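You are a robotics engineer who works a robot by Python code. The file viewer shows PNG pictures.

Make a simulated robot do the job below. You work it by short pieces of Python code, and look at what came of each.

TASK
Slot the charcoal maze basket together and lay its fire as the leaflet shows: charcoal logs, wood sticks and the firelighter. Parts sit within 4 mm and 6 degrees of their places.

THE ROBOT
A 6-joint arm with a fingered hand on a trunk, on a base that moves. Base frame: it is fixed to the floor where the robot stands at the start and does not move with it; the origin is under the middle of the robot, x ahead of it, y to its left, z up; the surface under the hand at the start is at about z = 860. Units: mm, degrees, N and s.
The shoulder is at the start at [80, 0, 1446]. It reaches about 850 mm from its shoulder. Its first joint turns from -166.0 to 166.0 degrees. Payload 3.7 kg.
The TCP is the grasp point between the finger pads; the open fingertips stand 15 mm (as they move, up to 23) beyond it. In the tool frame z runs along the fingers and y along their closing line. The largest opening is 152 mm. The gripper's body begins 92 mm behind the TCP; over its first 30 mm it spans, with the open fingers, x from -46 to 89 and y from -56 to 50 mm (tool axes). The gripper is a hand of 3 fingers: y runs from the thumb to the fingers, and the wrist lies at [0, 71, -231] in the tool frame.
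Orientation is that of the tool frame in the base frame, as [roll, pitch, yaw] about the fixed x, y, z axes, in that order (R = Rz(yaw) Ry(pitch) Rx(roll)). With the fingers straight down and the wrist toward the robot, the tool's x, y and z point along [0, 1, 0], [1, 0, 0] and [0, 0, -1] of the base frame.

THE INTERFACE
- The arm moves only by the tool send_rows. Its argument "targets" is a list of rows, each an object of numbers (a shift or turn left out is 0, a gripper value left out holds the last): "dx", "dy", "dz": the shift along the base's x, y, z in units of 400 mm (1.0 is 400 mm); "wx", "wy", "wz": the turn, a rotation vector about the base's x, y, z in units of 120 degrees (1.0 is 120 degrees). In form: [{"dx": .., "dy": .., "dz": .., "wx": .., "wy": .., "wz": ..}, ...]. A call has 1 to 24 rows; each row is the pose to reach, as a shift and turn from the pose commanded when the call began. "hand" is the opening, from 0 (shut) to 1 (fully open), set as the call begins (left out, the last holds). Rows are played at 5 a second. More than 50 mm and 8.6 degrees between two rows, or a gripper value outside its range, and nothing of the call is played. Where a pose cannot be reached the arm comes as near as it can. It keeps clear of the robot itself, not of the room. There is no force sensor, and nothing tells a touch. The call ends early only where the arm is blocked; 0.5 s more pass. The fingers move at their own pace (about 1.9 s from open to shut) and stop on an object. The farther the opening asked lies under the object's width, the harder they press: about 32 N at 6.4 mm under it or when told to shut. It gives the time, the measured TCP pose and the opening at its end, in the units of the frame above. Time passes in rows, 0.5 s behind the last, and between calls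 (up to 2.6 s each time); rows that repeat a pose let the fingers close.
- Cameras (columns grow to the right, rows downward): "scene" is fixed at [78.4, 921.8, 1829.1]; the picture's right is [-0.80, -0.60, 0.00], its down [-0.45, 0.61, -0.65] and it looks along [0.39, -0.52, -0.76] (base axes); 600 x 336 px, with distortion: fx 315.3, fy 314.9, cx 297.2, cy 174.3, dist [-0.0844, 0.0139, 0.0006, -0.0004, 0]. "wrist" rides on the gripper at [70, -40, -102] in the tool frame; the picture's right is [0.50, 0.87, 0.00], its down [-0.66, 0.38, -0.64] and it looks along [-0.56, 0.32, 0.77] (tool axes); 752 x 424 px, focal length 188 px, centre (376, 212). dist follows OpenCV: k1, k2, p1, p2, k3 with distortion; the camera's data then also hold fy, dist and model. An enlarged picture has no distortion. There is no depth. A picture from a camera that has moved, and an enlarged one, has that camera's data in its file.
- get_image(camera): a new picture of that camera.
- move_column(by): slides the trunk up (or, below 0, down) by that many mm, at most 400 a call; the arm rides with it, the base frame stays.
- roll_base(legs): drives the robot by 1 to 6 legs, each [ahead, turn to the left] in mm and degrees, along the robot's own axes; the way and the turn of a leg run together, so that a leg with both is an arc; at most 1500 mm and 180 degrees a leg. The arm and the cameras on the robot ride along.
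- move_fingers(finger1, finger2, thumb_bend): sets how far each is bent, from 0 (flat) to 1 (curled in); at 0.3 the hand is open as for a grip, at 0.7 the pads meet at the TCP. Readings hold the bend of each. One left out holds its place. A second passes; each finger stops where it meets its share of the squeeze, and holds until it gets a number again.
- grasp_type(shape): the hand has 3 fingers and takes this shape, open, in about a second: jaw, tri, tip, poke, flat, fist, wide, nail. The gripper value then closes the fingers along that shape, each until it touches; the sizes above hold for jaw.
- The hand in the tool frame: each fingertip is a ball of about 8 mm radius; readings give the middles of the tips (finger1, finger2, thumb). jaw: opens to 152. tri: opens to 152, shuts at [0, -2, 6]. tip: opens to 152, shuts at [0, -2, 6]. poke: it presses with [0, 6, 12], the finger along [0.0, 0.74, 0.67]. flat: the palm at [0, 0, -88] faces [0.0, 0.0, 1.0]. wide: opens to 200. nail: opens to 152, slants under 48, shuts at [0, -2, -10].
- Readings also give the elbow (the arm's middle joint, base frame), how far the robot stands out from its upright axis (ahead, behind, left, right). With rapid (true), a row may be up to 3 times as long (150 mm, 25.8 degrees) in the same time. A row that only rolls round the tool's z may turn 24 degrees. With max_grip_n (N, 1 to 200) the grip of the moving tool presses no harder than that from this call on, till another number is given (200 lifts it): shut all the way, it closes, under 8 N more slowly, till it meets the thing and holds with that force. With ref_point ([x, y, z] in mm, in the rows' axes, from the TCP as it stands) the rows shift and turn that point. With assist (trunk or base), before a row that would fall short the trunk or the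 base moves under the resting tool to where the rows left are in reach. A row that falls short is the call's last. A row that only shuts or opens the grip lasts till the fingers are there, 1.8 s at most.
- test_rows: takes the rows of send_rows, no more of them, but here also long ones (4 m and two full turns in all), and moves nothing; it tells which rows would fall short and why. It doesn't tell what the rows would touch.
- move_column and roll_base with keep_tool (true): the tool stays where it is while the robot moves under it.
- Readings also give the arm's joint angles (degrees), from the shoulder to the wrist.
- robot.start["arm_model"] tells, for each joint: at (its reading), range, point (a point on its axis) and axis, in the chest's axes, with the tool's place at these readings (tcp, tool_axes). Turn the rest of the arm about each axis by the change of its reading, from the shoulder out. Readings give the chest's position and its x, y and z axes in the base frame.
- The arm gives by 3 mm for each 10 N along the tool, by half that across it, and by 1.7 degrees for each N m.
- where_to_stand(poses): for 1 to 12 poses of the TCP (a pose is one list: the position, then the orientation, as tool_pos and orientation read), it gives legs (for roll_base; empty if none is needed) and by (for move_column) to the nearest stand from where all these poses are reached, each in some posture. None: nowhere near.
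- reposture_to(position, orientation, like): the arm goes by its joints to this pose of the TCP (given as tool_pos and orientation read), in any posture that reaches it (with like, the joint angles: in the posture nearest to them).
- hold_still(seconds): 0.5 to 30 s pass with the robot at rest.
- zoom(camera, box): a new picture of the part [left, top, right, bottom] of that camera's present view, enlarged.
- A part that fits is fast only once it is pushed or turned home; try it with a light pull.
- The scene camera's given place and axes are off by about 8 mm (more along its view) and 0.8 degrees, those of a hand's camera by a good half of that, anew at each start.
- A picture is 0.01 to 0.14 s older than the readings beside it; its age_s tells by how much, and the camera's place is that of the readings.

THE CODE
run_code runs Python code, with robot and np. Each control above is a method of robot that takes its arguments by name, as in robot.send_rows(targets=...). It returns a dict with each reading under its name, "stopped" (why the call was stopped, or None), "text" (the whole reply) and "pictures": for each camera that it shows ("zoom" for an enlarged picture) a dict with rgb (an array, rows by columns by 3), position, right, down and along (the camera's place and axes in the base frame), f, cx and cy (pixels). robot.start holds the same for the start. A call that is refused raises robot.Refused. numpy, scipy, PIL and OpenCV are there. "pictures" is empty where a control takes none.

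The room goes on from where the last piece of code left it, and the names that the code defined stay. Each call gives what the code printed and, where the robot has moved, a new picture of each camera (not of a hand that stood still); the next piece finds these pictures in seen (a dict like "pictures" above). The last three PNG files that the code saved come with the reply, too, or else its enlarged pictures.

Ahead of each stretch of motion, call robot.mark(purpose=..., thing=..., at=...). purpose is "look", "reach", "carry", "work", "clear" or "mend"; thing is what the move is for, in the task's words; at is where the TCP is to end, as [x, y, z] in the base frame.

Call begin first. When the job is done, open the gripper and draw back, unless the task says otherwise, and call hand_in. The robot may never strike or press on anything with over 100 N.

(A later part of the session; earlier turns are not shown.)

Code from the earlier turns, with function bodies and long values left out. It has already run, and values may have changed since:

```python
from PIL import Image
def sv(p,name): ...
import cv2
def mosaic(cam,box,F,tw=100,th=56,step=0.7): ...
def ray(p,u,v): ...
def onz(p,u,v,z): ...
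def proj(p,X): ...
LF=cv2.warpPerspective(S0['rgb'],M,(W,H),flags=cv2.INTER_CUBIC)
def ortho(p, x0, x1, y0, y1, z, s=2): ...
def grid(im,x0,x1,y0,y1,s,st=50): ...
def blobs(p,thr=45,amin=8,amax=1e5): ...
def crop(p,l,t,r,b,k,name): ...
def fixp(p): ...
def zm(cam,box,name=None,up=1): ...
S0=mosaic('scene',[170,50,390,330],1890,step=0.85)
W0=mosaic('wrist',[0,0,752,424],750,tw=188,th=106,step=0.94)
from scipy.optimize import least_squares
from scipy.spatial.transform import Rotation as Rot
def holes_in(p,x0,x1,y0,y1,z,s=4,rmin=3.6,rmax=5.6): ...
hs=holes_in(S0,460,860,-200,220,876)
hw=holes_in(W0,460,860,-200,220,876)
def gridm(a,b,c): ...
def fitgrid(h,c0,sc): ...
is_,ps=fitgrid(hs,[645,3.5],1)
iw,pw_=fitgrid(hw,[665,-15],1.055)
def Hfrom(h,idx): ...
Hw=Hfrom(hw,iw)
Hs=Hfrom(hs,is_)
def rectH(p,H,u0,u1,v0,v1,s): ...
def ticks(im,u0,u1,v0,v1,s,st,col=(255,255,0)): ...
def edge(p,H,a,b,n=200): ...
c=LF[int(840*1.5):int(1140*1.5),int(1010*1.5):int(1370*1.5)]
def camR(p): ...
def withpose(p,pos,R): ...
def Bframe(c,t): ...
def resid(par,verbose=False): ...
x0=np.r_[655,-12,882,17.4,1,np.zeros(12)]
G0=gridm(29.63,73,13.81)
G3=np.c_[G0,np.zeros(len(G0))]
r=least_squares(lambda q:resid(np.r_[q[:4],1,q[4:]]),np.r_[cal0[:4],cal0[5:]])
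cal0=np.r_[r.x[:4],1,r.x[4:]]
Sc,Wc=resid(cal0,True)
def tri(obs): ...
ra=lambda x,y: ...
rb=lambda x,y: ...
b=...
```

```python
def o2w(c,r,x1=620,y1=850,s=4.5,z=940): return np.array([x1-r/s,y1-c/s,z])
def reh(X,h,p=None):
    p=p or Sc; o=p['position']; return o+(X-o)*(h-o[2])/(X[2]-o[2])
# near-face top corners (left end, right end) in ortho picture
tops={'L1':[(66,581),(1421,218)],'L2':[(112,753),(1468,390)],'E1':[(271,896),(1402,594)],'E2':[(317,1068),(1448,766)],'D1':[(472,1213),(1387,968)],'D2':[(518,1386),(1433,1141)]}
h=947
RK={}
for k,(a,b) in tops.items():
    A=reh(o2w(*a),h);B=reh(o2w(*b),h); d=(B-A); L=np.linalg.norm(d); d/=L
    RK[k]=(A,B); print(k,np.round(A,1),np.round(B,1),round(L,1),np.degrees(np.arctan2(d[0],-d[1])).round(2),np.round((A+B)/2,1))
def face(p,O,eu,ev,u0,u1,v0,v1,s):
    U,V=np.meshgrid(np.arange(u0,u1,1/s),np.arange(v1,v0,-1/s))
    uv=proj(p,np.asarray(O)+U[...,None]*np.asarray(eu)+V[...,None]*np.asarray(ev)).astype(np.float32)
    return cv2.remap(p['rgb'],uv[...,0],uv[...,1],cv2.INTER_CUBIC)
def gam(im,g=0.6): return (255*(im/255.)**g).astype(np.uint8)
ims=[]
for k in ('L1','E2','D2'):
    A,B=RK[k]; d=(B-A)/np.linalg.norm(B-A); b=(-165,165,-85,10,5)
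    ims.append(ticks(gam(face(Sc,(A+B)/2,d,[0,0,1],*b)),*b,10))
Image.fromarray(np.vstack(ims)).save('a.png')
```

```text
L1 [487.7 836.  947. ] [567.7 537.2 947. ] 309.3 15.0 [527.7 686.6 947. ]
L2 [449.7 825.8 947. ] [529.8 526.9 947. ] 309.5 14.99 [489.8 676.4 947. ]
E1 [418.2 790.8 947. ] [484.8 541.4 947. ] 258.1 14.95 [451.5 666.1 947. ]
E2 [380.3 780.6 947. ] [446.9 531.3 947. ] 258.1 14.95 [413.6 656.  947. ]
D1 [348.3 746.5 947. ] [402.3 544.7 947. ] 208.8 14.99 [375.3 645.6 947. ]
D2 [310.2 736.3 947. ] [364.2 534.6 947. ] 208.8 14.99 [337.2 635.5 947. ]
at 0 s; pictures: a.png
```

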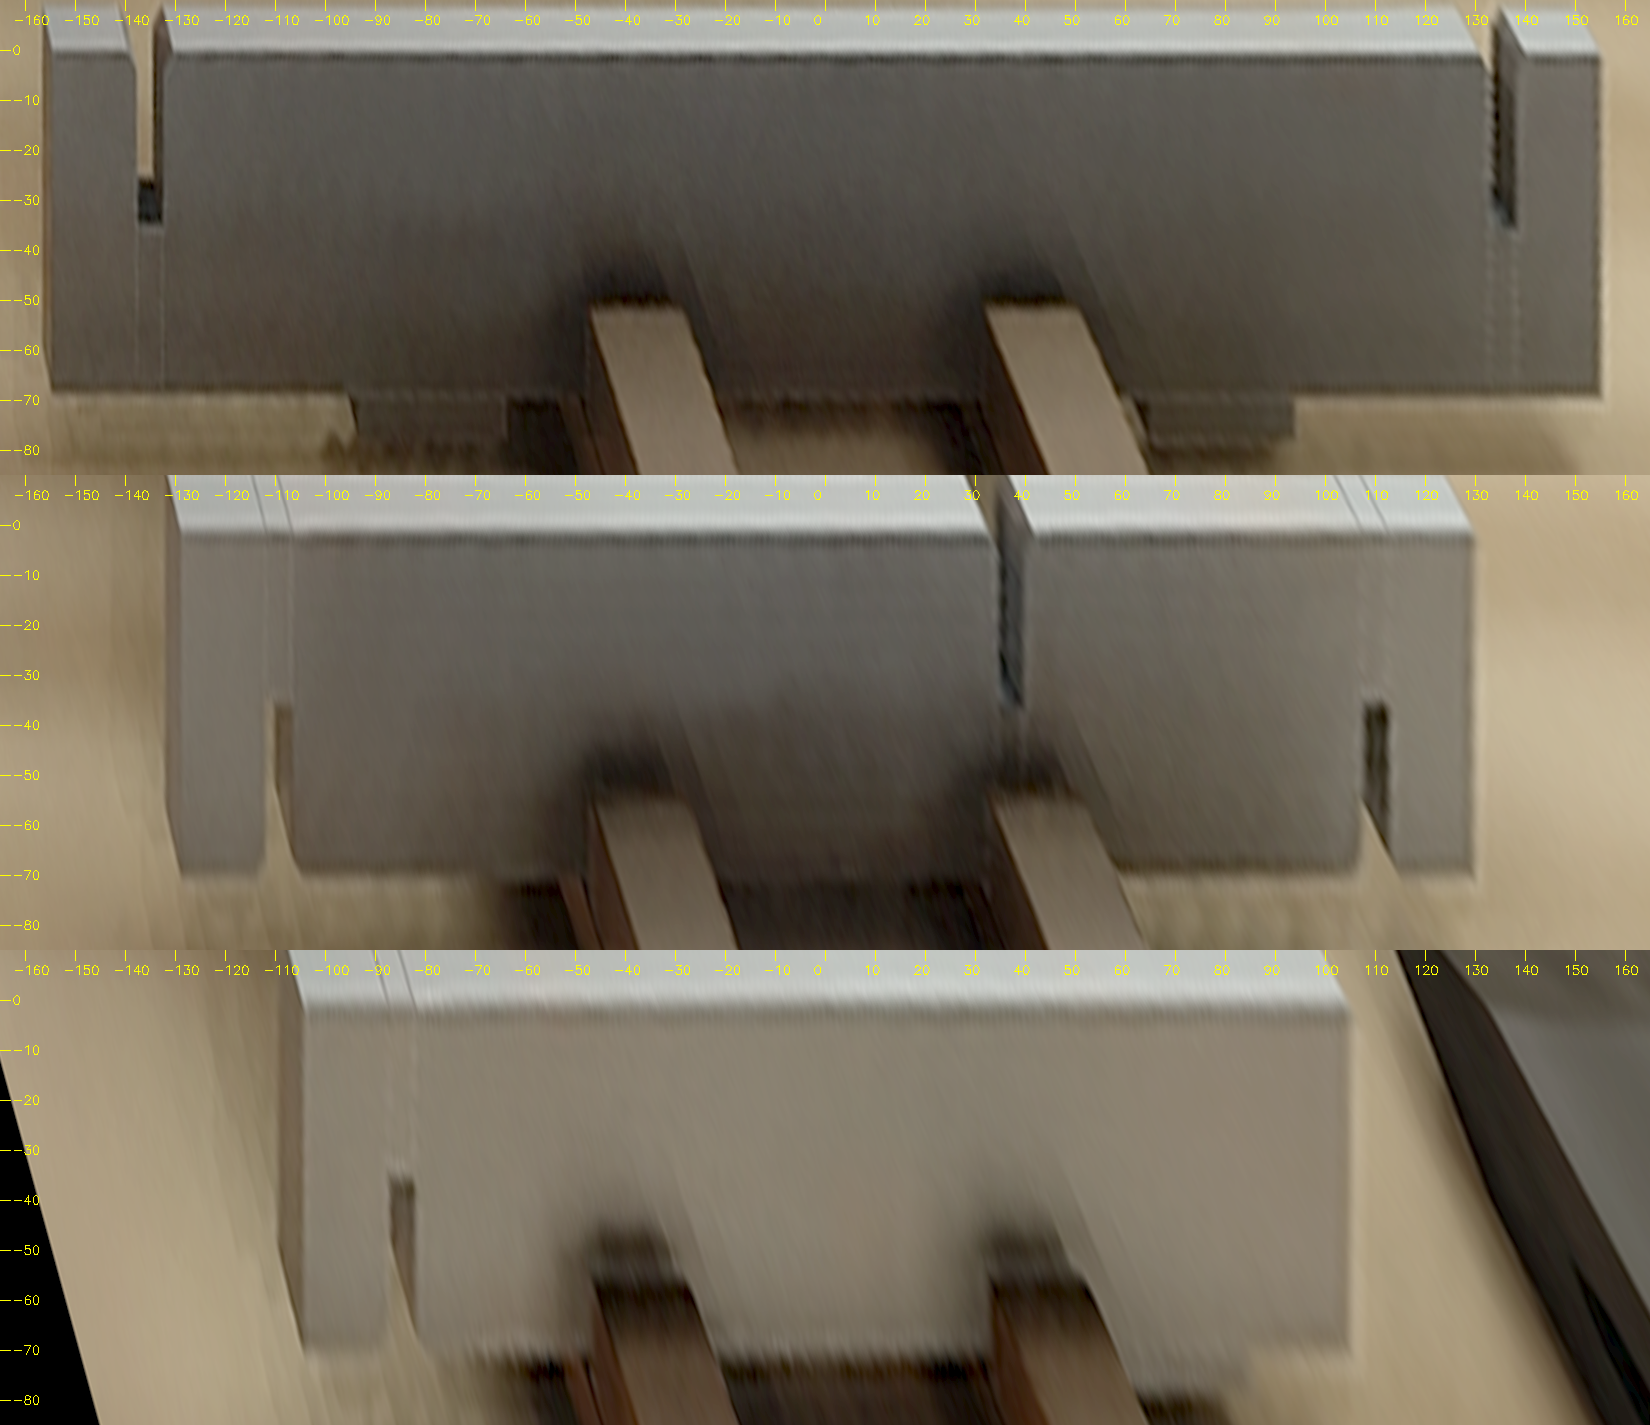

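```python
b=(310,830,140,610)
Image.fromarray(grid(gam(ortho(Sc,*b,897,3.4)),*b,3.4,20)).save('a.png')
b=(640,1060,-260,0)
Image.fromarray(grid(gam(ortho(Sc,*b,897,3)),*b,3,20)).save('b.png')
```

```text
at 0 s; pictures: a.png, b.png
```

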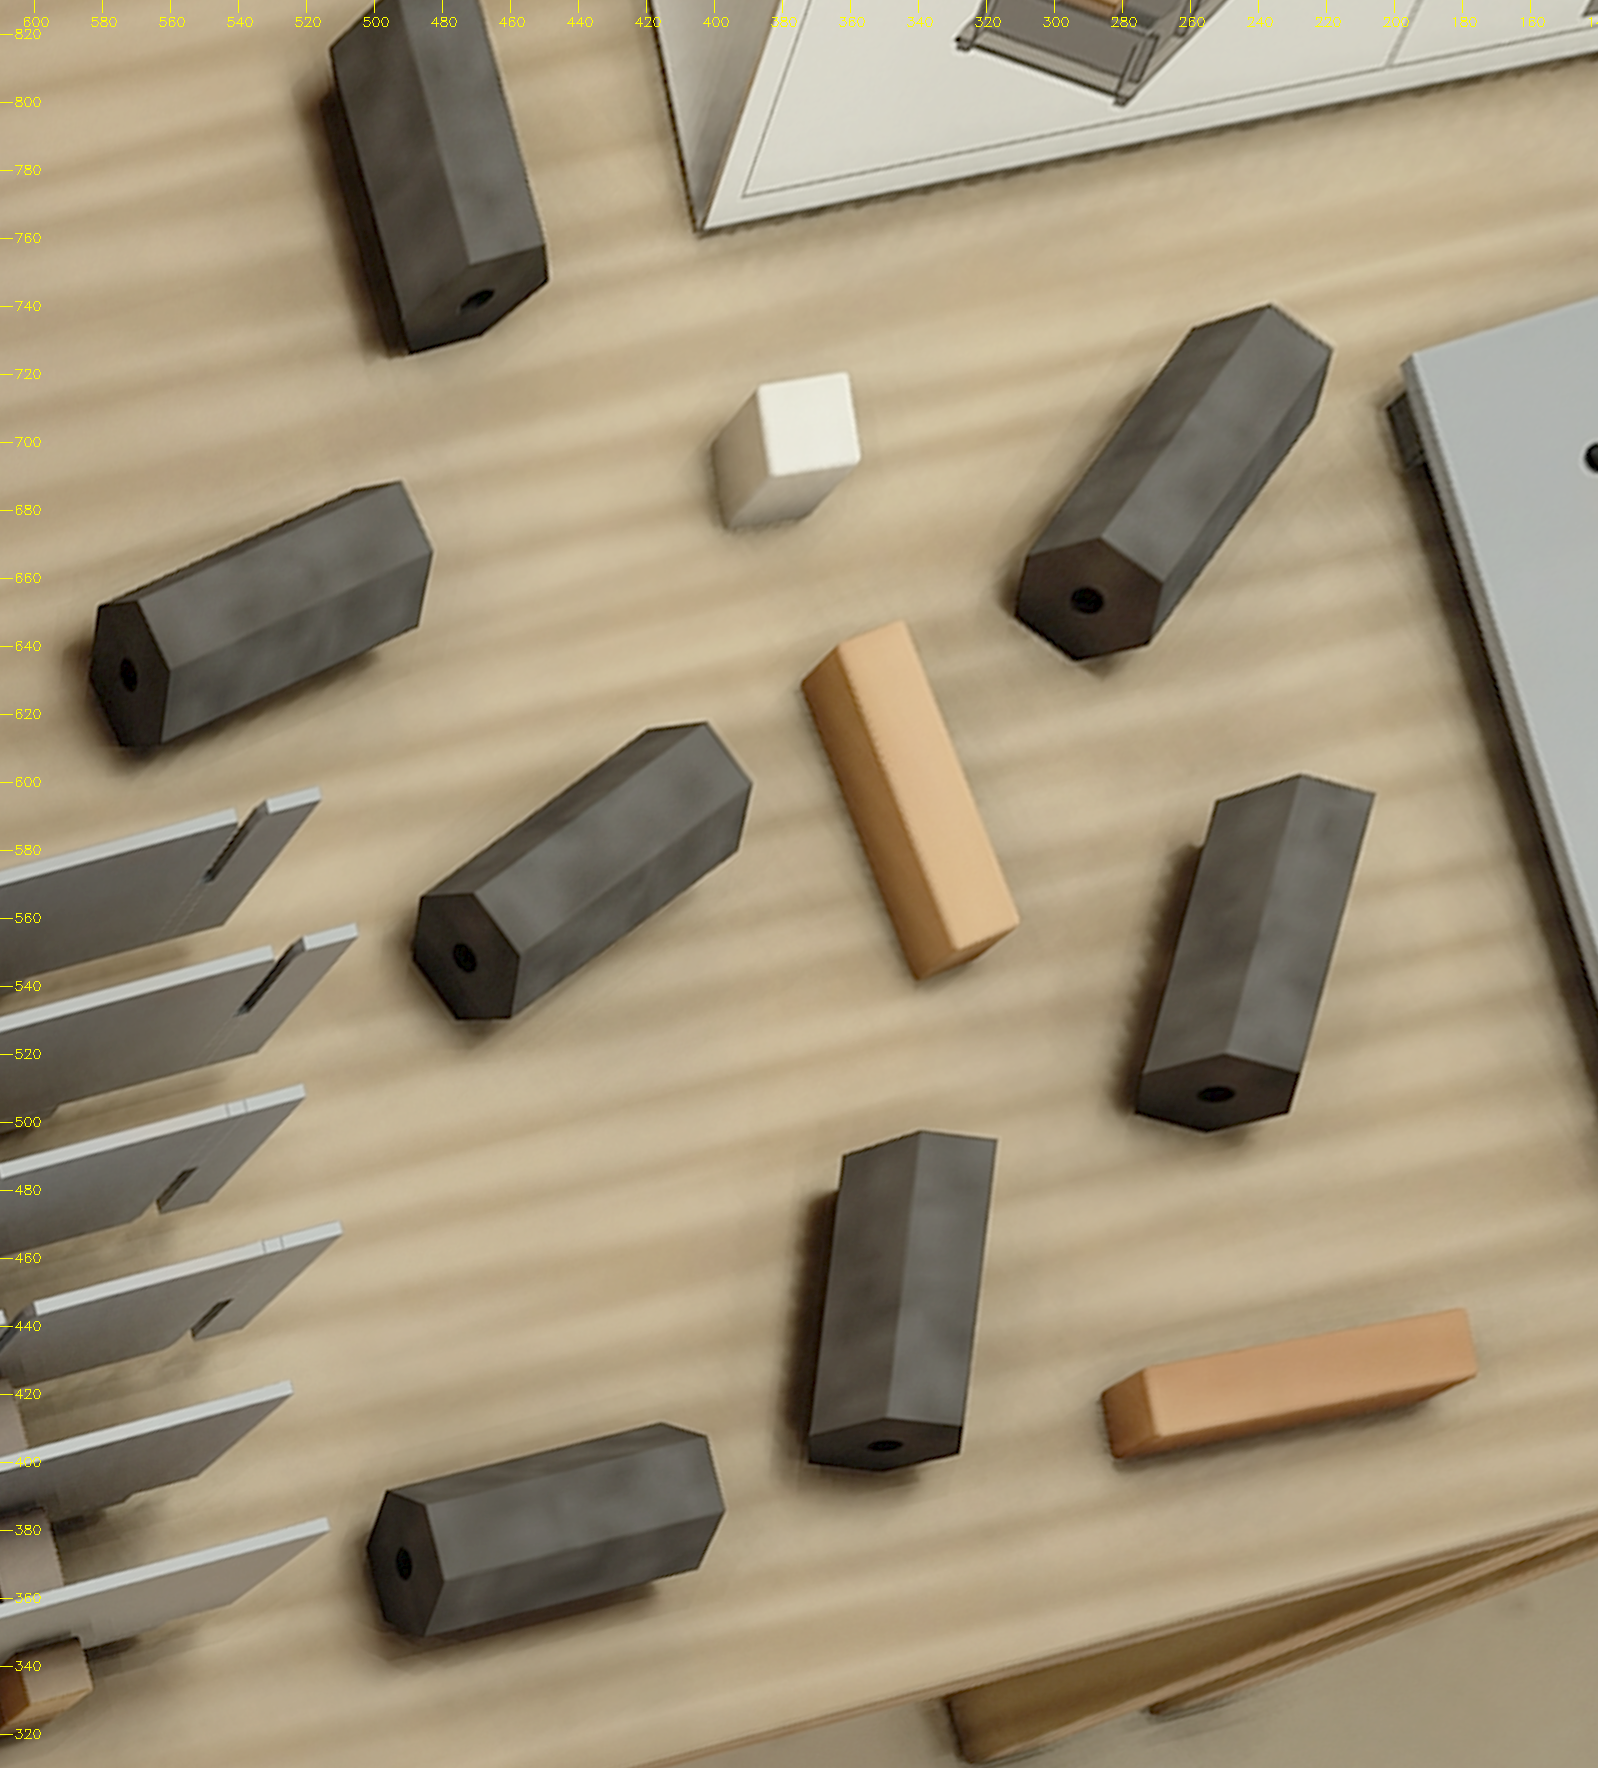

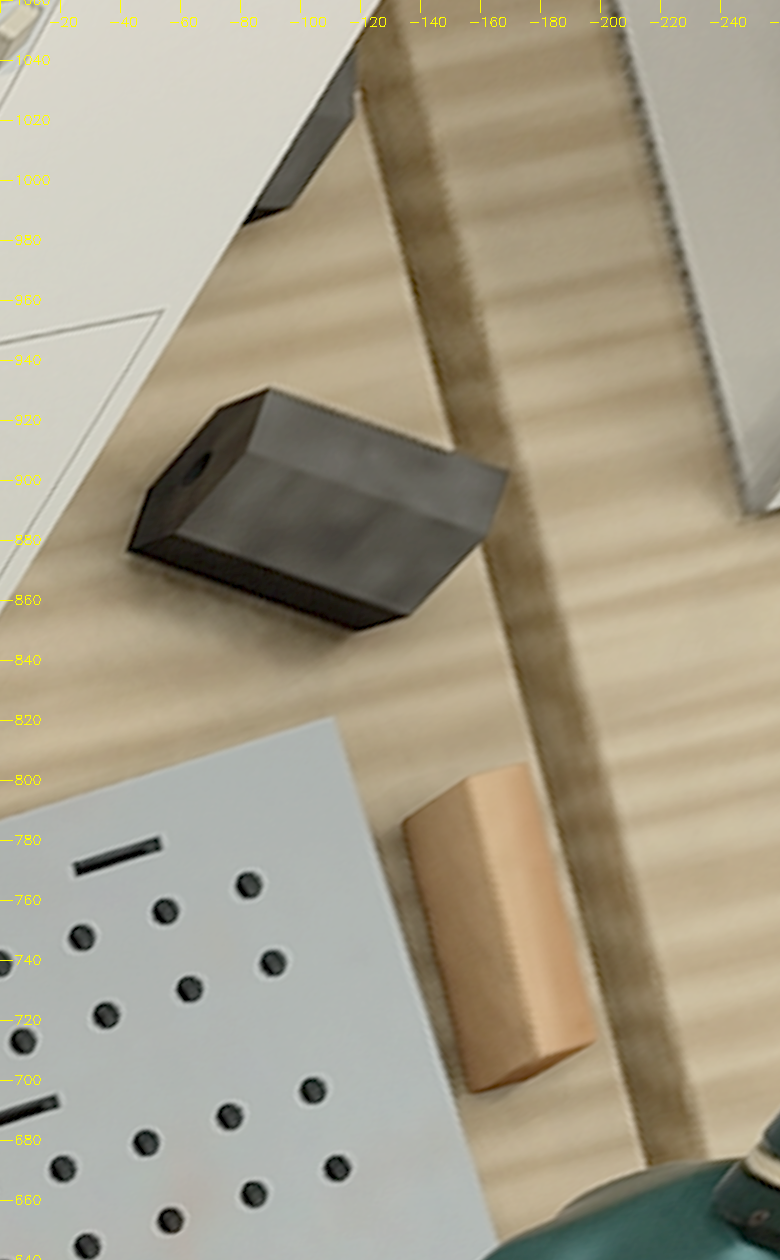

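```python
from scipy.ndimage import map_coordinates, gaussian_filter, gaussian_filter1d
def Rz(a): return Rot.from_euler('z',a,degrees=True).as_matrix()
def prism(poly,L):
    # poly in (y,z), axis x ; returns verts, edges with adjoining face normals
    n=len(poly); V=np.array([[s*L/2,a,b] for s in(-1,1) for a,b in poly]); E=[]
    N=[]
    for i in range(n):
        a=np.array(poly[i]);b=np.array(poly[(i+1)%n]); m=np.array([b[1]-a[1],a[0]-b[0]]); m=m/np.linalg.norm(m)
        if m@((a+b)/2-np.mean(poly,0))<0:m=-m
        N.append(np.array([0,m[0],m[1]]))
    for i in range(n):
        j=(i+1)%n
        E.append((i,j,np.array([-1.,0,0]),N[i])); E.append((n+i,n+j,np.array([1.,0,0]),N[i])); E.append((i,n+i,N[i-1],N[i]))
    return V,E
def hexm(Rr,L): return prism([(Rr*np.cos(k*np.pi/3),Rr*np.sin(k*np.pi/3)) for k in range(6)],L)
def boxm(L,w,h): return prism([(w/2,h/2),(-w/2,h/2),(-w/2,-h/2),(w/2,-h/2)],L)
def vis_edges(p,model,c,R):
    V,E=model; W=c+V@R.T; out=[]
    for k,(i,j,n1,n2) in enumerate(E):
        d=p['position']-(W[i]+W[j])/2; d/=np.linalg.norm(d)
        a=(R@n1)@d;b=(R@n2)@d
        if a>0.03 or b>0.03: out.append((k,i,j,(a>0)!=(b>0)))
    return out
def prep(p):
    if 'lg' not in p: p['lg']=np.log(p['rgb'].astype(np.float32)+12)
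    return p['lg']
def search(p,uv,nrm,rng,sig=1.0):
    lg=prep(p); t=np.arange(-rng-3,rng+3.01,0.5); tan=np.stack([-nrm[:,1],nrm[:,0]],1); prof=0
    for k in(-1.5,0,1.5):
        q=uv[:,None,:]+t[None,:,None]*nrm[:,None,:]+k*tan[:,None,:]
        prof=prof+np.stack([map_coordinates(lg[...,ch],[q[...,1],q[...,0]],order=1,mode='nearest') for ch in range(3)],-1)/3
    prof=np.exp(prof); g=gaussian_filter1d(prof,sig*2,axis=1,order=1)*2; g=np.linalg.norm(g,axis=2)
    g=g/(np.mean(prof,axis=(1,2))[:,None]); g[:,:6]=0; g[:,-6:]=0
    i=(g*np.exp(-0.5*(t/(rng*1.0))**2)).argmax(1); ii=np.arange(len(uv)); i=np.clip(i,1,len(t)-2)
    a,b,c=g[ii,i-1],g[ii,i],g[ii,i+1]; den=(a-2*b+c); off=np.where(np.abs(den)>1e-9,0.5*(a-c)/np.where(np.abs(den)>1e-9,den,1),0)
    return t[i]+np.clip(off,-1,1)*0.5,b
def fit_edges(views,build,x0,rngs=(8,5,3,2),prior=None,thr=0.03,ns=14,mask=None,verbose=True,silonly=False):
    # build(x)-> list of (model,c,R)
    x=np.array(x0,float)
    for rng in rngs:
        obs=[]
        objs=build(x)
        for vi,p in enumerate(views):
            Hh,Ww=p['rgb'].shape[:2]
            for oi,(m,c,R) in enumerate(objs):
                W=c+m[0]@R.T
                for k,i,j,sil in vis_edges(p,m,c,R):
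                    if silonly and not sil: continue
                    n=max(3,int(ns*np.linalg.norm(W[i]-W[j])/80)); ts=np.linspace(0.15,0.85,n)
                    P=W[i]+ts[:,None]*(W[j]-W[i])
                    if ((P-p['position'])@p['along']).min()<10: continue
                    uv=proj(p,P); d=uv[-1]-uv[0]
                    if np.linalg.norm(d)<4: continue
                    d/=np.linalg.norm(d); nr=np.tile([-d[1],d[0]],(n,1))
                    off,g=search(p,uv,nr,rng); ok=(g>thr)&(uv[:,0]>8)&(uv[:,1]>8)&(uv[:,0]<Ww-8)&(uv[:,1]<Hh-8)
                    if mask is not None: ok&=mask(p,uv,P)
                    if ok.any(): obs.append((vi,oi,i,j,ts[ok],(uv+off[:,None]*nr)[ok],nr[ok]))
        def f(x):
            objs=build(x); Ws=[c+m[0]@R.T for m,c,R in objs]; r=[]
            for vi,oi,i,j,ts,q,nr in obs:
                W=Ws[oi]; r.append(((proj(views[vi],W[i]+ts[:,None]*(W[j]-W[i]))-q)*nr).sum(1))
            if prior: r.append(prior(x))
            return np.concatenate(r)
        r=least_squares(f,x,loss='cauchy',f_scale=max(0.5,rng/5)); x=r.x
    if verbose: print('n',len(r.fun),'med',np.median(np.abs(r.fun)).round(2),'inl',(np.abs(r.fun)<1).mean().round(2))
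    return x
def draw(p,objs,name=None,pad=40,k=None,g=0.7,maxw=1500):
    pts=np.vstack([proj(p,c+m[0]@R.T) for m,c,R in objs]); Hh,Ww=p['rgb'].shape[:2]
    l,t=np.clip(pts.min(0)-pad,0,[Ww-2,Hh-2]).astype(int); r,b=np.clip(pts.max(0)+pad,0,[Ww,Hh]).astype(int)
    k=k or min(4,maxw/(r-l),maxw*0.8/(b-t)); im=cv2.resize(gam(p['rgb'][t:b,l:r],g),None,fx=k,fy=k,interpolation=cv2.INTER_CUBIC)
    for m,c,R in objs:
        W=c+m[0]@R.T
        for _,i,j,s in vis_edges(p,m,c,R):
            P=W[i]+np.linspace(0,1,max(3,int(np.linalg.norm(W[i]-W[j])/2.5)))[:,None]*(W[j]-W[i])
            P=P[((P-p['position'])@p['along'])>10]
            for q in (proj(p,P)-[l,t]+.5)*k-.5:
                if np.abs(q).max()<1e4: cv2.circle(im,(int(round(q[0])),int(round(q[1]))),1,(255,0,255),-1)
    if name: Image.fromarray(im).save(name)
    return im
oa=lambda c,r:np.array([830-r/3.4,610-c/3.4]); ob=lambda c,r:np.array([1060-r/3,-c/3])
ends=[(oa(508,256),oa(440,-25)),(oa(155,633),oa(417,515)),(oa(497,923),oa(730,752)),(oa(1132,560),oa(1302,326)),(oa(1263,1063),oa(1338,783)),(oa(926,1421),oa(960,1135)),(oa(435,1542),oa(716,1472)),(ob(260,420),ob(497,502))]
x0=[22,84,860]
for a,b in ends: x0+=list((a+b)/2)+[np.degrees(np.arctan2(*(b-a)[::-1]))]
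def bl(x): 
    m=hexm(x[0],x[1]); return [(m,np.array([x[3+3*i],x[4+3*i],x[2]+x[0]*.8660]),Rz(x[5+3*i])) for i in range(8)]
xl=fit_edges([Sc],bl,x0); print(np.round(xl[:3],2)); print(np.round(xl[3:].reshape(-1,3),1))
draw(Sc,bl(xl),'a.png')
```

```text
n 1665 med 0.19 inl 0.97
[ 28.15 105.23 628.89]
[[ 965.   367.    15.1]
 [ 797.4  434.1  -65.5]
 [ 701.9  315.1  -53.5]
 [ 845.6   96.1  -36.1]
 [ 671.2   65.4  -15. ]
 [ 542.3  195.7   -6.9]
 [ 458.9  328.8  -76.1]
 [1100.5 -370.8 -109.4]]
at 0 s; pictures: a.png
```

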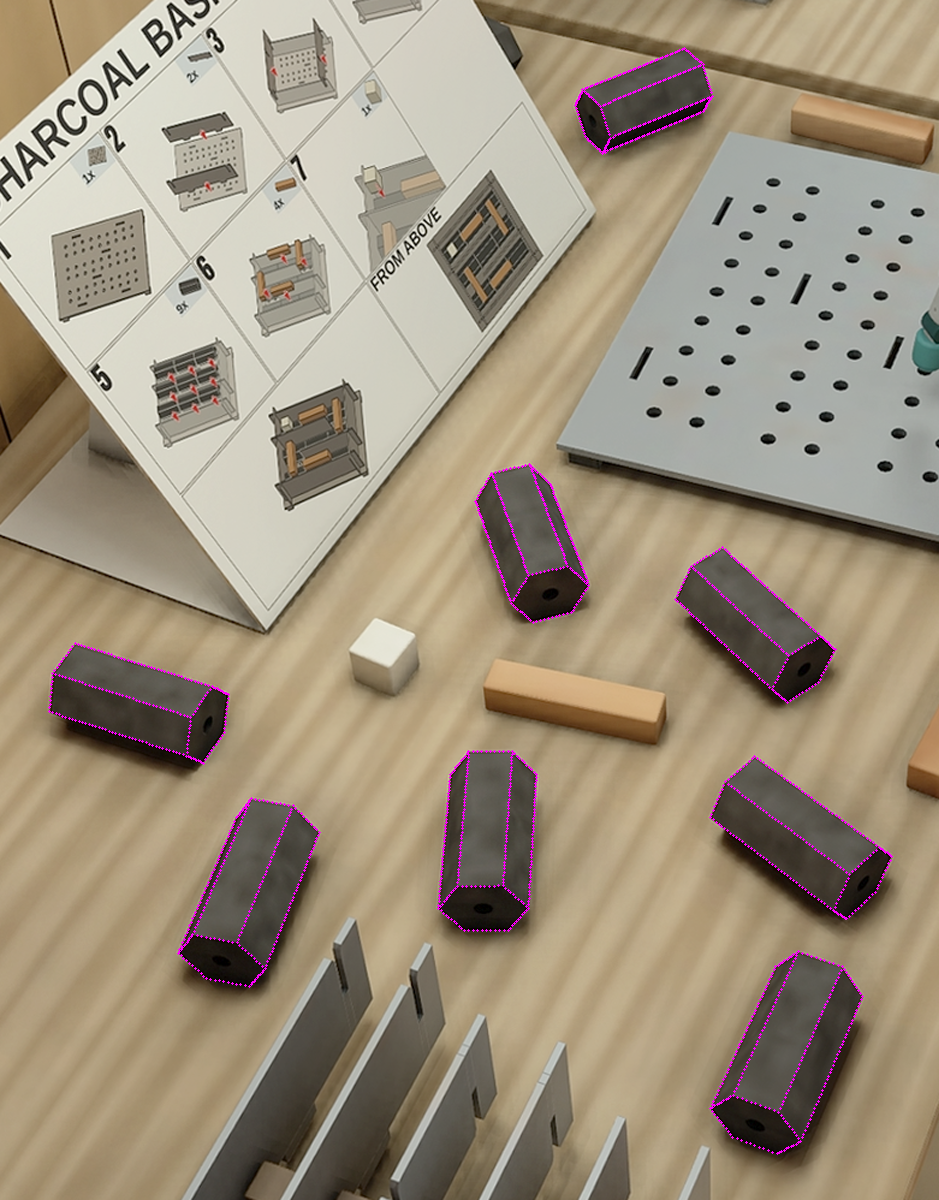

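```python
def bs(x):
    m=boxm(x[0],x[1],x[1]); return [(m,np.array([x[3+3*i],x[4+3*i],x[2]+x[1]/2]),Rz(x[5+3*i])) for i in range((len(x)-3)//3)]
def top2(a,z): return reh(np.r_[a,897],z)[:2]
s0=[95,22,860]+list(top2(oa(928,786),882))+[-21]+list(top2(oa(1310,1372),882))+[-79]+list(top2(ob(530,912),882))+[15]+[505,-133,-76]
def nomask(p,uv,P):
    # reject teal/hand pixels
    q=np.clip(np.round(uv).astype(int),0,np.array(p['rgb'].shape[1::-1])-1); c=p['rgb'][q[:,1],q[:,0]].astype(int)
    return ~((c[:,1]>c[:,0]+12))
xs=fit_edges([Sc,Wc],bs,s0,rngs=(25,15,8,5,3),mask=nomask); print(np.round(xs[:3],2)); print(np.round(xs[3:].reshape(-1,3),1))
draw(Sc,bs(xs),'a.png'); draw(Wc,bs(xs)[2:],'b.png')
```

```text
n 323 med 0.41 inl 0.63
[ 97.68  21.1  860.84]
[[ 6.140e+02  3.217e+02 -7.000e-01]
 [ 4.324e+02  2.131e+02 -7.920e+01]
 [ 7.681e+02 -1.953e+02  1.480e+01]
 [ 5.011e+02 -1.440e+02 -7.490e+01]]
at 0 s; pictures: a.png, b.png
```

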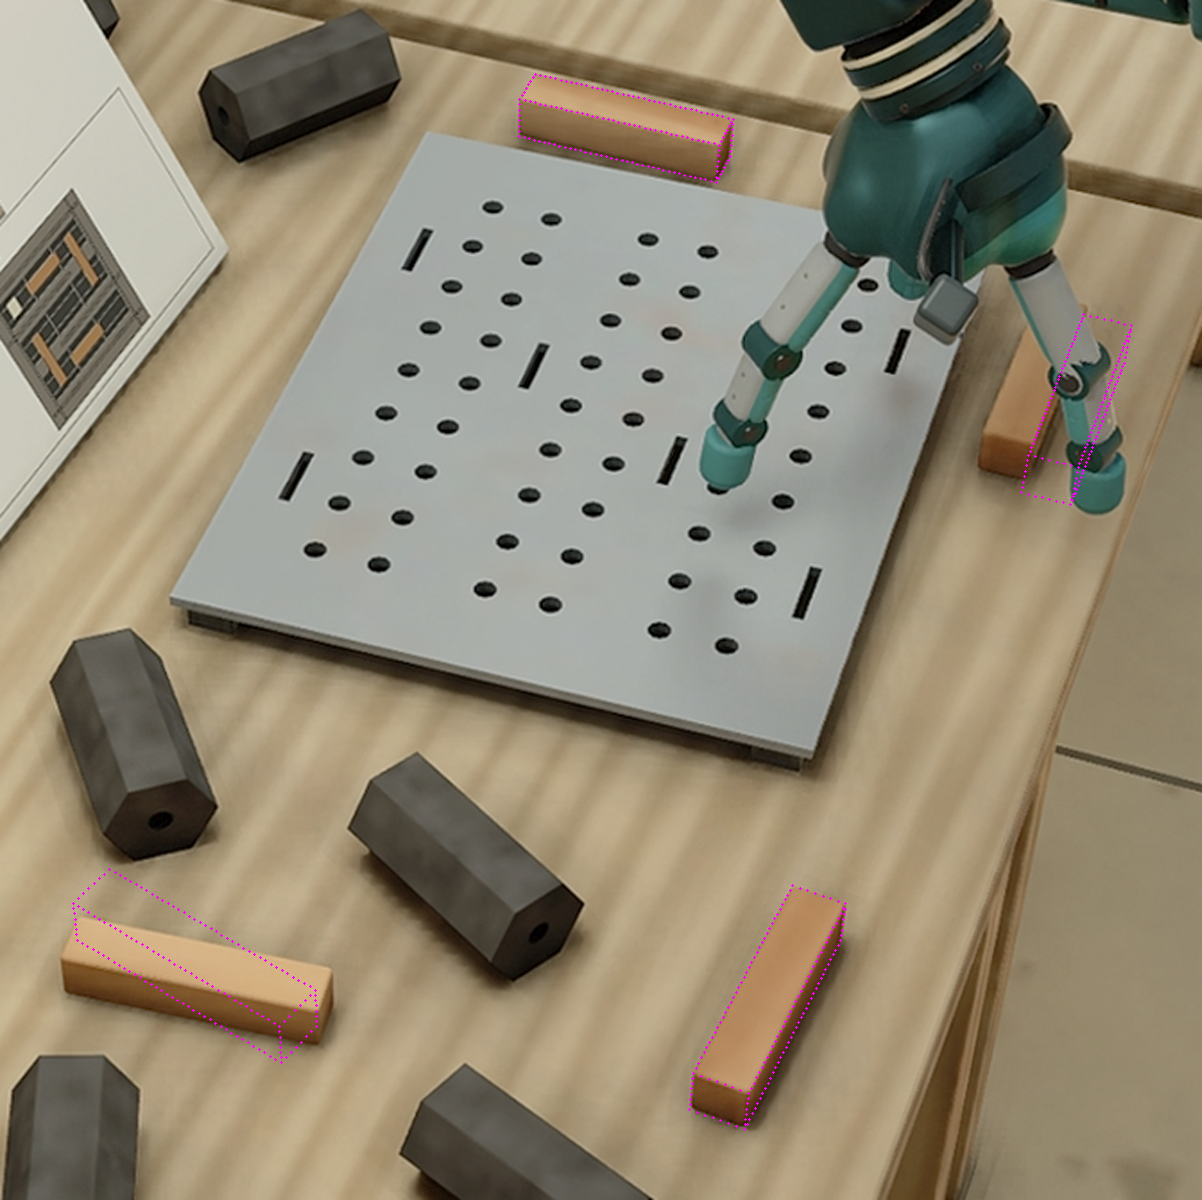

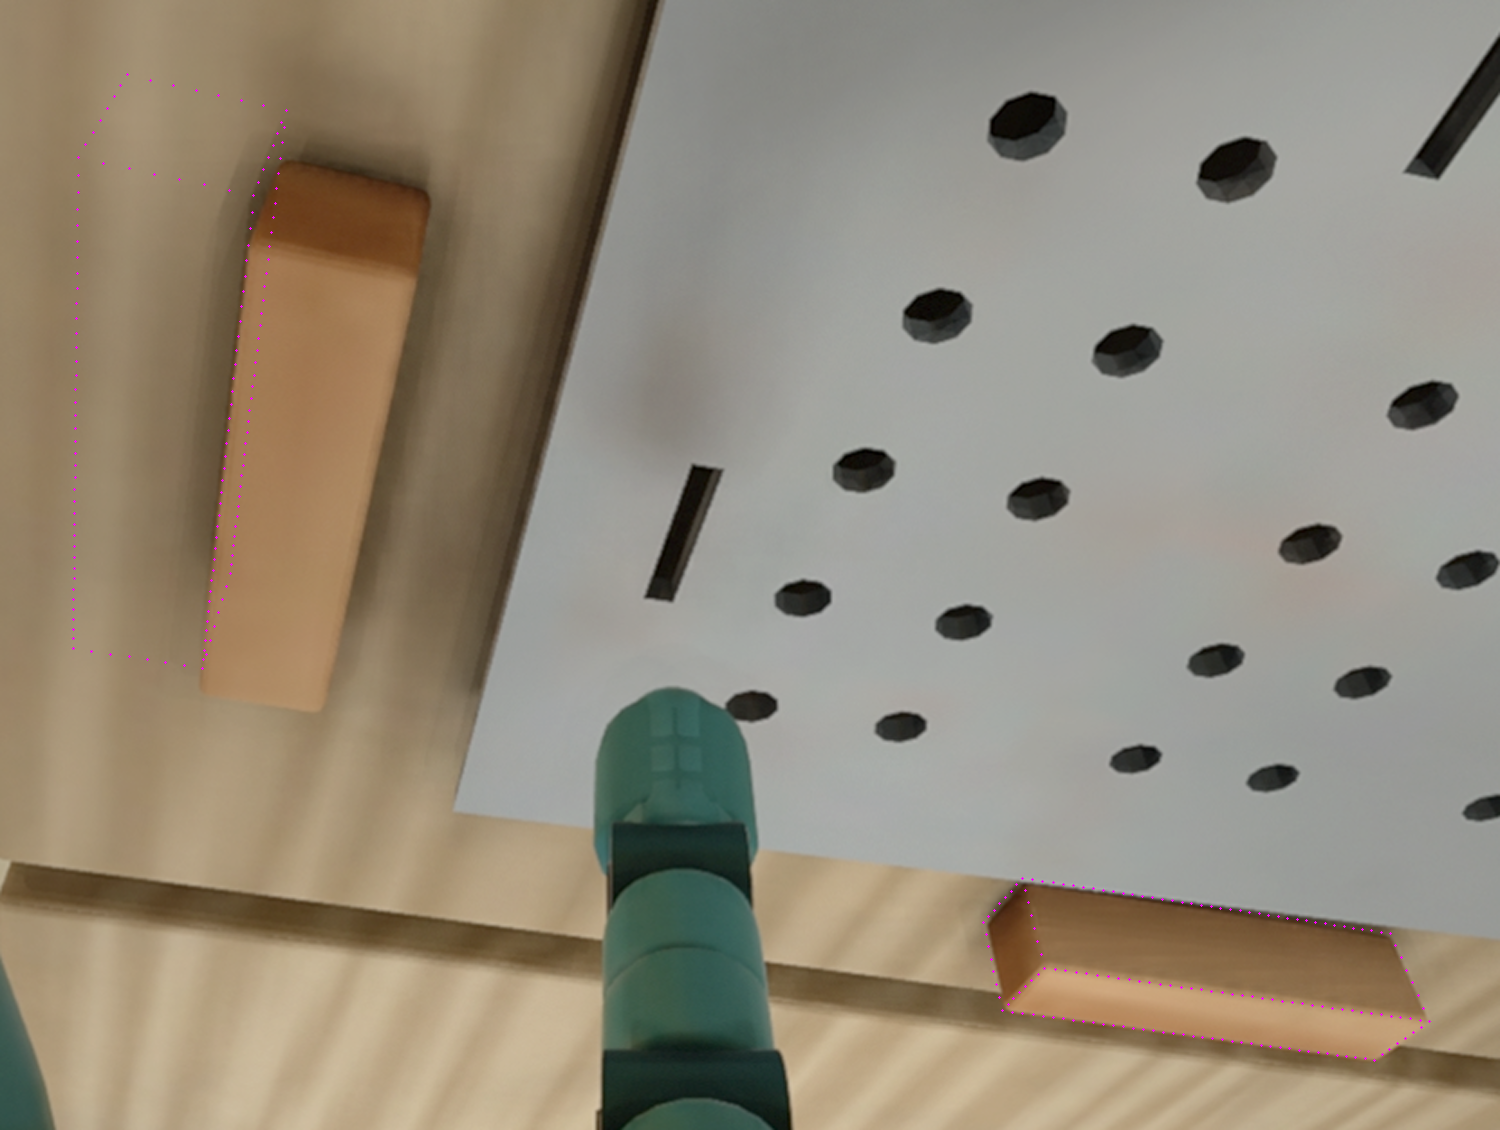

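```python
np.set_printoptions(suppress=True,precision=2,linewidth=150)
s0=np.array([97,21.1,860.8]+list(top2(oa(928,786),882))+[21]+list(xs[6:12])+[524,-146,-75.5])
xs=fit_edges([Sc,Wc],bs,s0,rngs=(15,8,5,3),mask=nomask); print(xs[:3]); print(xs[3:].reshape(-1,3))
zt=xs[2]
xl=fit_edges([Sc],lambda x:bl(np.r_[x[:2],zt,x[2:]]),np.r_[x0[:2],x0[3:]]); xl=np.r_[xl[:2],zt,xl[2:]]; print(xl[:3]); print(xl[3:].reshape(-1,3))
bc=lambda x:[(boxm(x[0],x[0],x[0]),np.array([x[1],x[2],zt+x[0]/2]),Rz(x[3]))]
xc=fit_edges([Sc],bc,[26,*top2(oa(810,424),887),8],ns=30); print(xc)
draw(Sc,bs(xs)+bc(xc),'a.png'); draw(Wc,bs(xs)[2:],'b.png')
```

```text
n 382 med 0.26 inl 0.82
[ 97.87  21.29 860.53]
[[ 607.72  327.25   21.31]
 [ 432.48  212.93  -79.06]
 [ 768.24 -195.53   14.83]
 [ 523.52 -145.65  -75.02]]
n 613 med 0.19 inl 0.98
[ 22.73  85.02 860.53]
[[ 794.51  473.1    15.12]
 [ 659.16  527.32  -65.54]
 [ 582.02  431.17  -53.52]
 [ 698.04  254.21  -36.11]
 [ 557.16  229.45  -14.97]
 [ 453.06  334.67   -6.89]
 [ 385.69  442.26  -76.08]
 [ 903.97 -122.93 -109.39]]
n 90 med 0.16 inl 0.87
[ 27.07 711.62 366.67   8.36]
at 0 s; pictures: a.png, b.png
```

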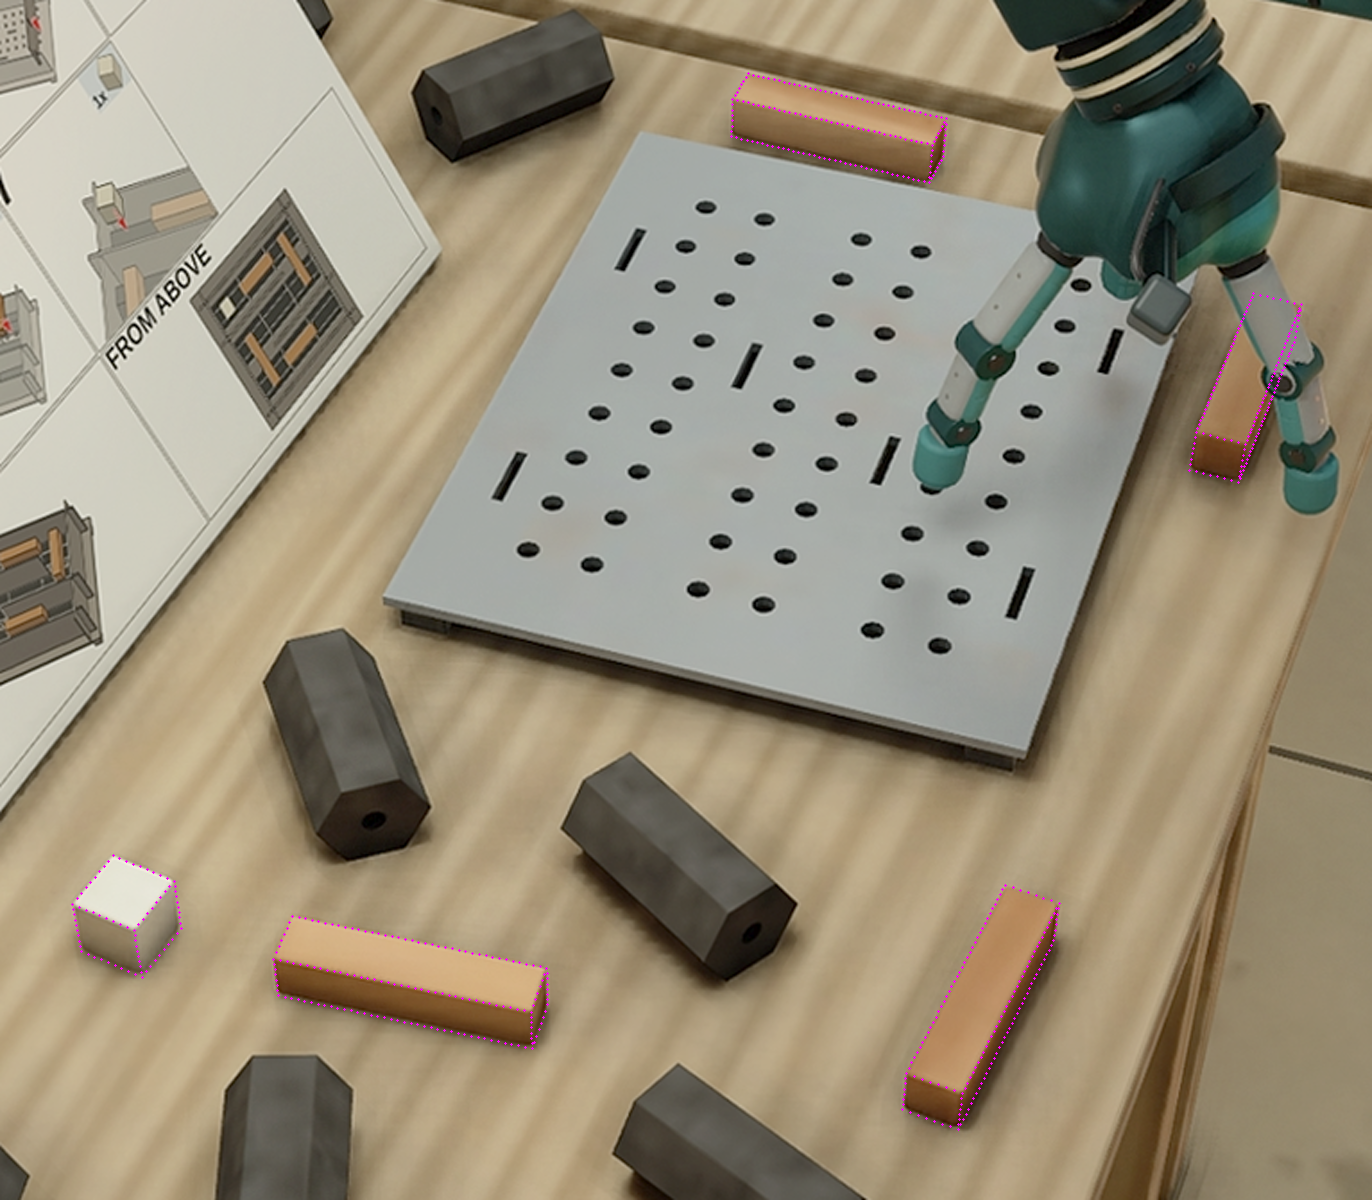

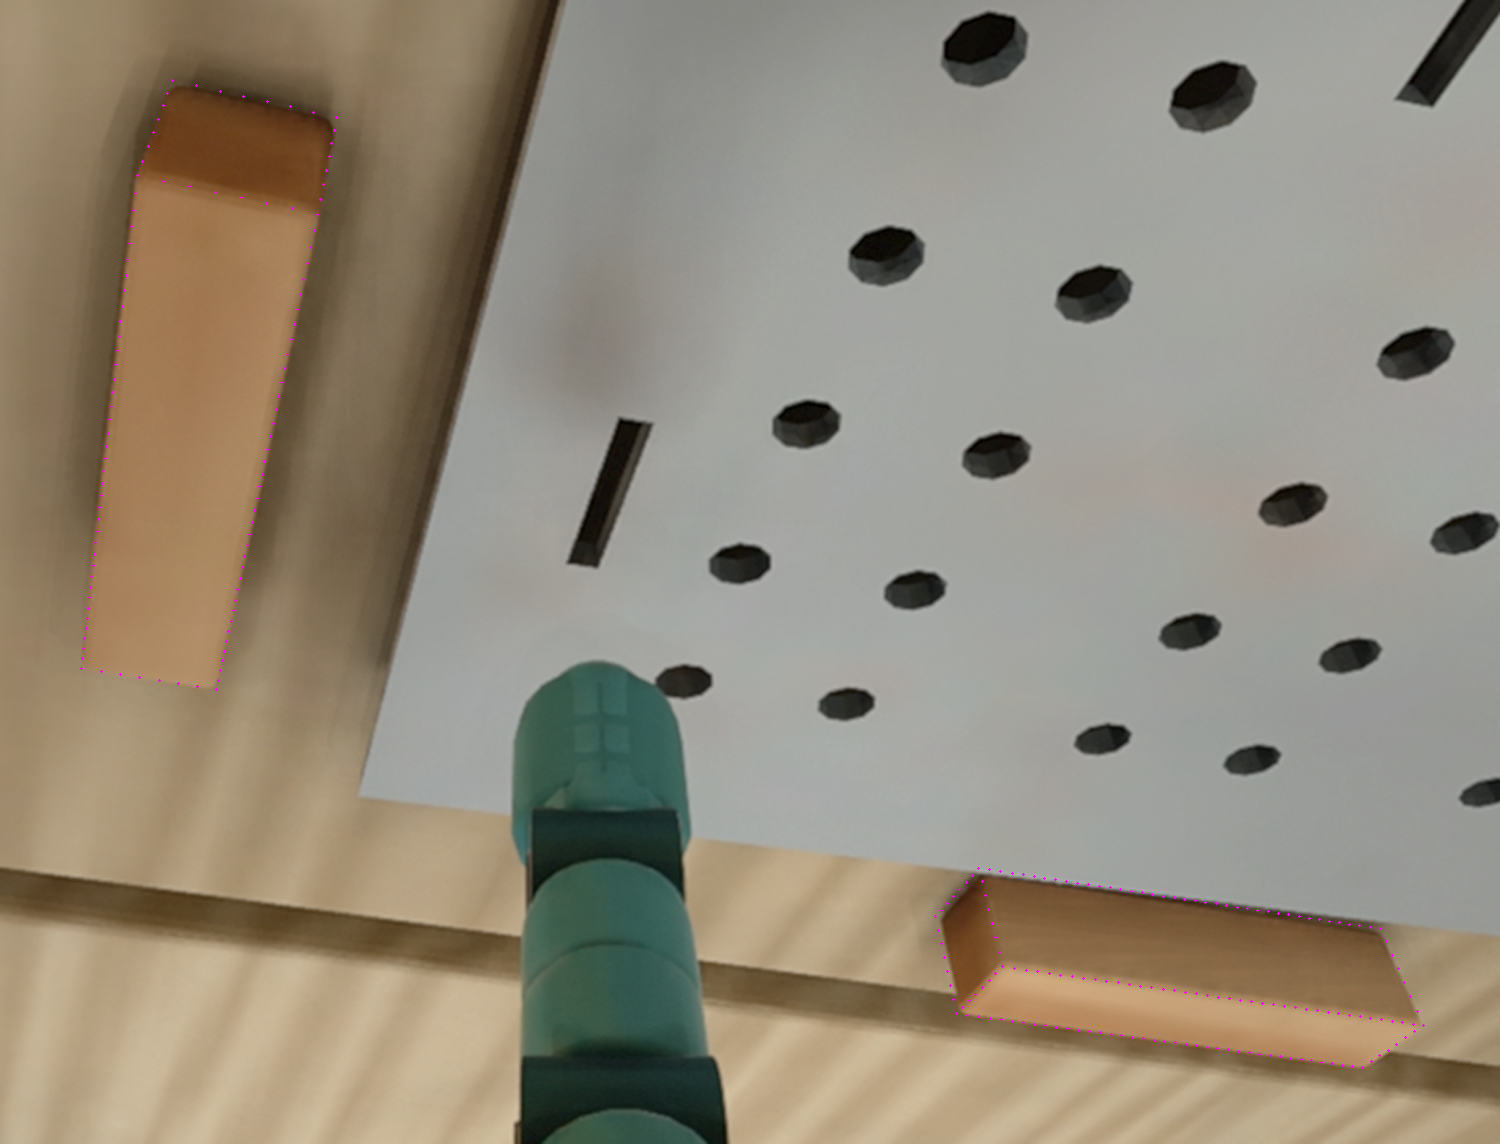

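```python
AM=robot.start['arm_model']; q0=np.array(AM['at']); AX=np.array(AM['axis']); PT=np.array(AM['point']); RG=np.array(AM['range'])
def fk(q,pts=False):
    R=np.eye(3); t=np.zeros(3); P=[]
    for i in range(7):
        P.append(R@PT[i]+t)
        if i==2: continue
        Ri=Rot.from_rotvec(AX[i]/np.linalg.norm(AX[i])*np.radians(q[i]-q0[i])).as_matrix()
        t=t+R@(PT[i]-Ri@PT[i]); R=R@Ri
    out=(R@np.array(AM['tcp'])+t, R@np.array(AM['tool_axes']).T)
    return out+(P,) if pts else out
def Rdown(psi):
    a=np.radians(psi); y=np.array([np.cos(a),np.sin(a),0]); z=np.array([0,0,-1.]); return np.stack([np.cross(y,z),y,z],1)
def eul(R): return Rot.from_matrix(R).as_euler('xyz',degrees=True)
def fromeul(e): return Rot.from_euler('xyz',e,degrees=True).as_matrix()
IDX=[0,1,3,4,5,6]
def ik(p,R,qi,chest=(0,0,1445.3),head=0):
    Rc=Rz(head); pl=Rc.T@(np.array(p)-chest); Rl=Rc.T@R
    def f(x):
        q=np.zeros(7); q[IDX]=x; a,B=fk(q); return np.r_[a-pl,Rot.from_matrix(B@Rl.T).as_rotvec()*200]
    lo,hi=RG[IDX,0]-.3,RG[IDX,1]+.3
    r=least_squares(f,np.clip(np.array(qi)[IDX],lo+1e-3,hi-1e-3),bounds=(lo,hi),max_nfev=60,xtol=1e-5); q=np.zeros(7); q[IDX]=r.x
    return q,np.linalg.norm(r.fun)
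print(ik([533.3,-62.4,923],Rdown(0),q0))
poses=[[528,687,940,*eul(Rdown(15))],[763,20,940,*eul(Rdown(17))],[554,-46,940,*eul(Rdown(17))]]
print(robot.where_to_stand(poses=poses)['text'])
poses+= [[904,-123,900,*eul(Rdown(160))],[1000,-60,900,*eul(Rdown(120))]]
print(robot.where_to_stand(poses=poses)['text'])
crop(S0,800,650,1391,1733,1.1,'a.png')
a=zm('scene',[0,200,240,336],'b.png',2); a=zm('scene',[330,0,530,112],'c.png',2)
```

```text
(array([   6.79,   49.99,    0.  ,   25.49,   -4.83, -115.3 ,   -7.28]), np.float64(0.5240676603962614))
legs: None
by: None
legs: None
by: None
at 0 s; pictures: scene, wrist, a.png, b.png, c.png
```

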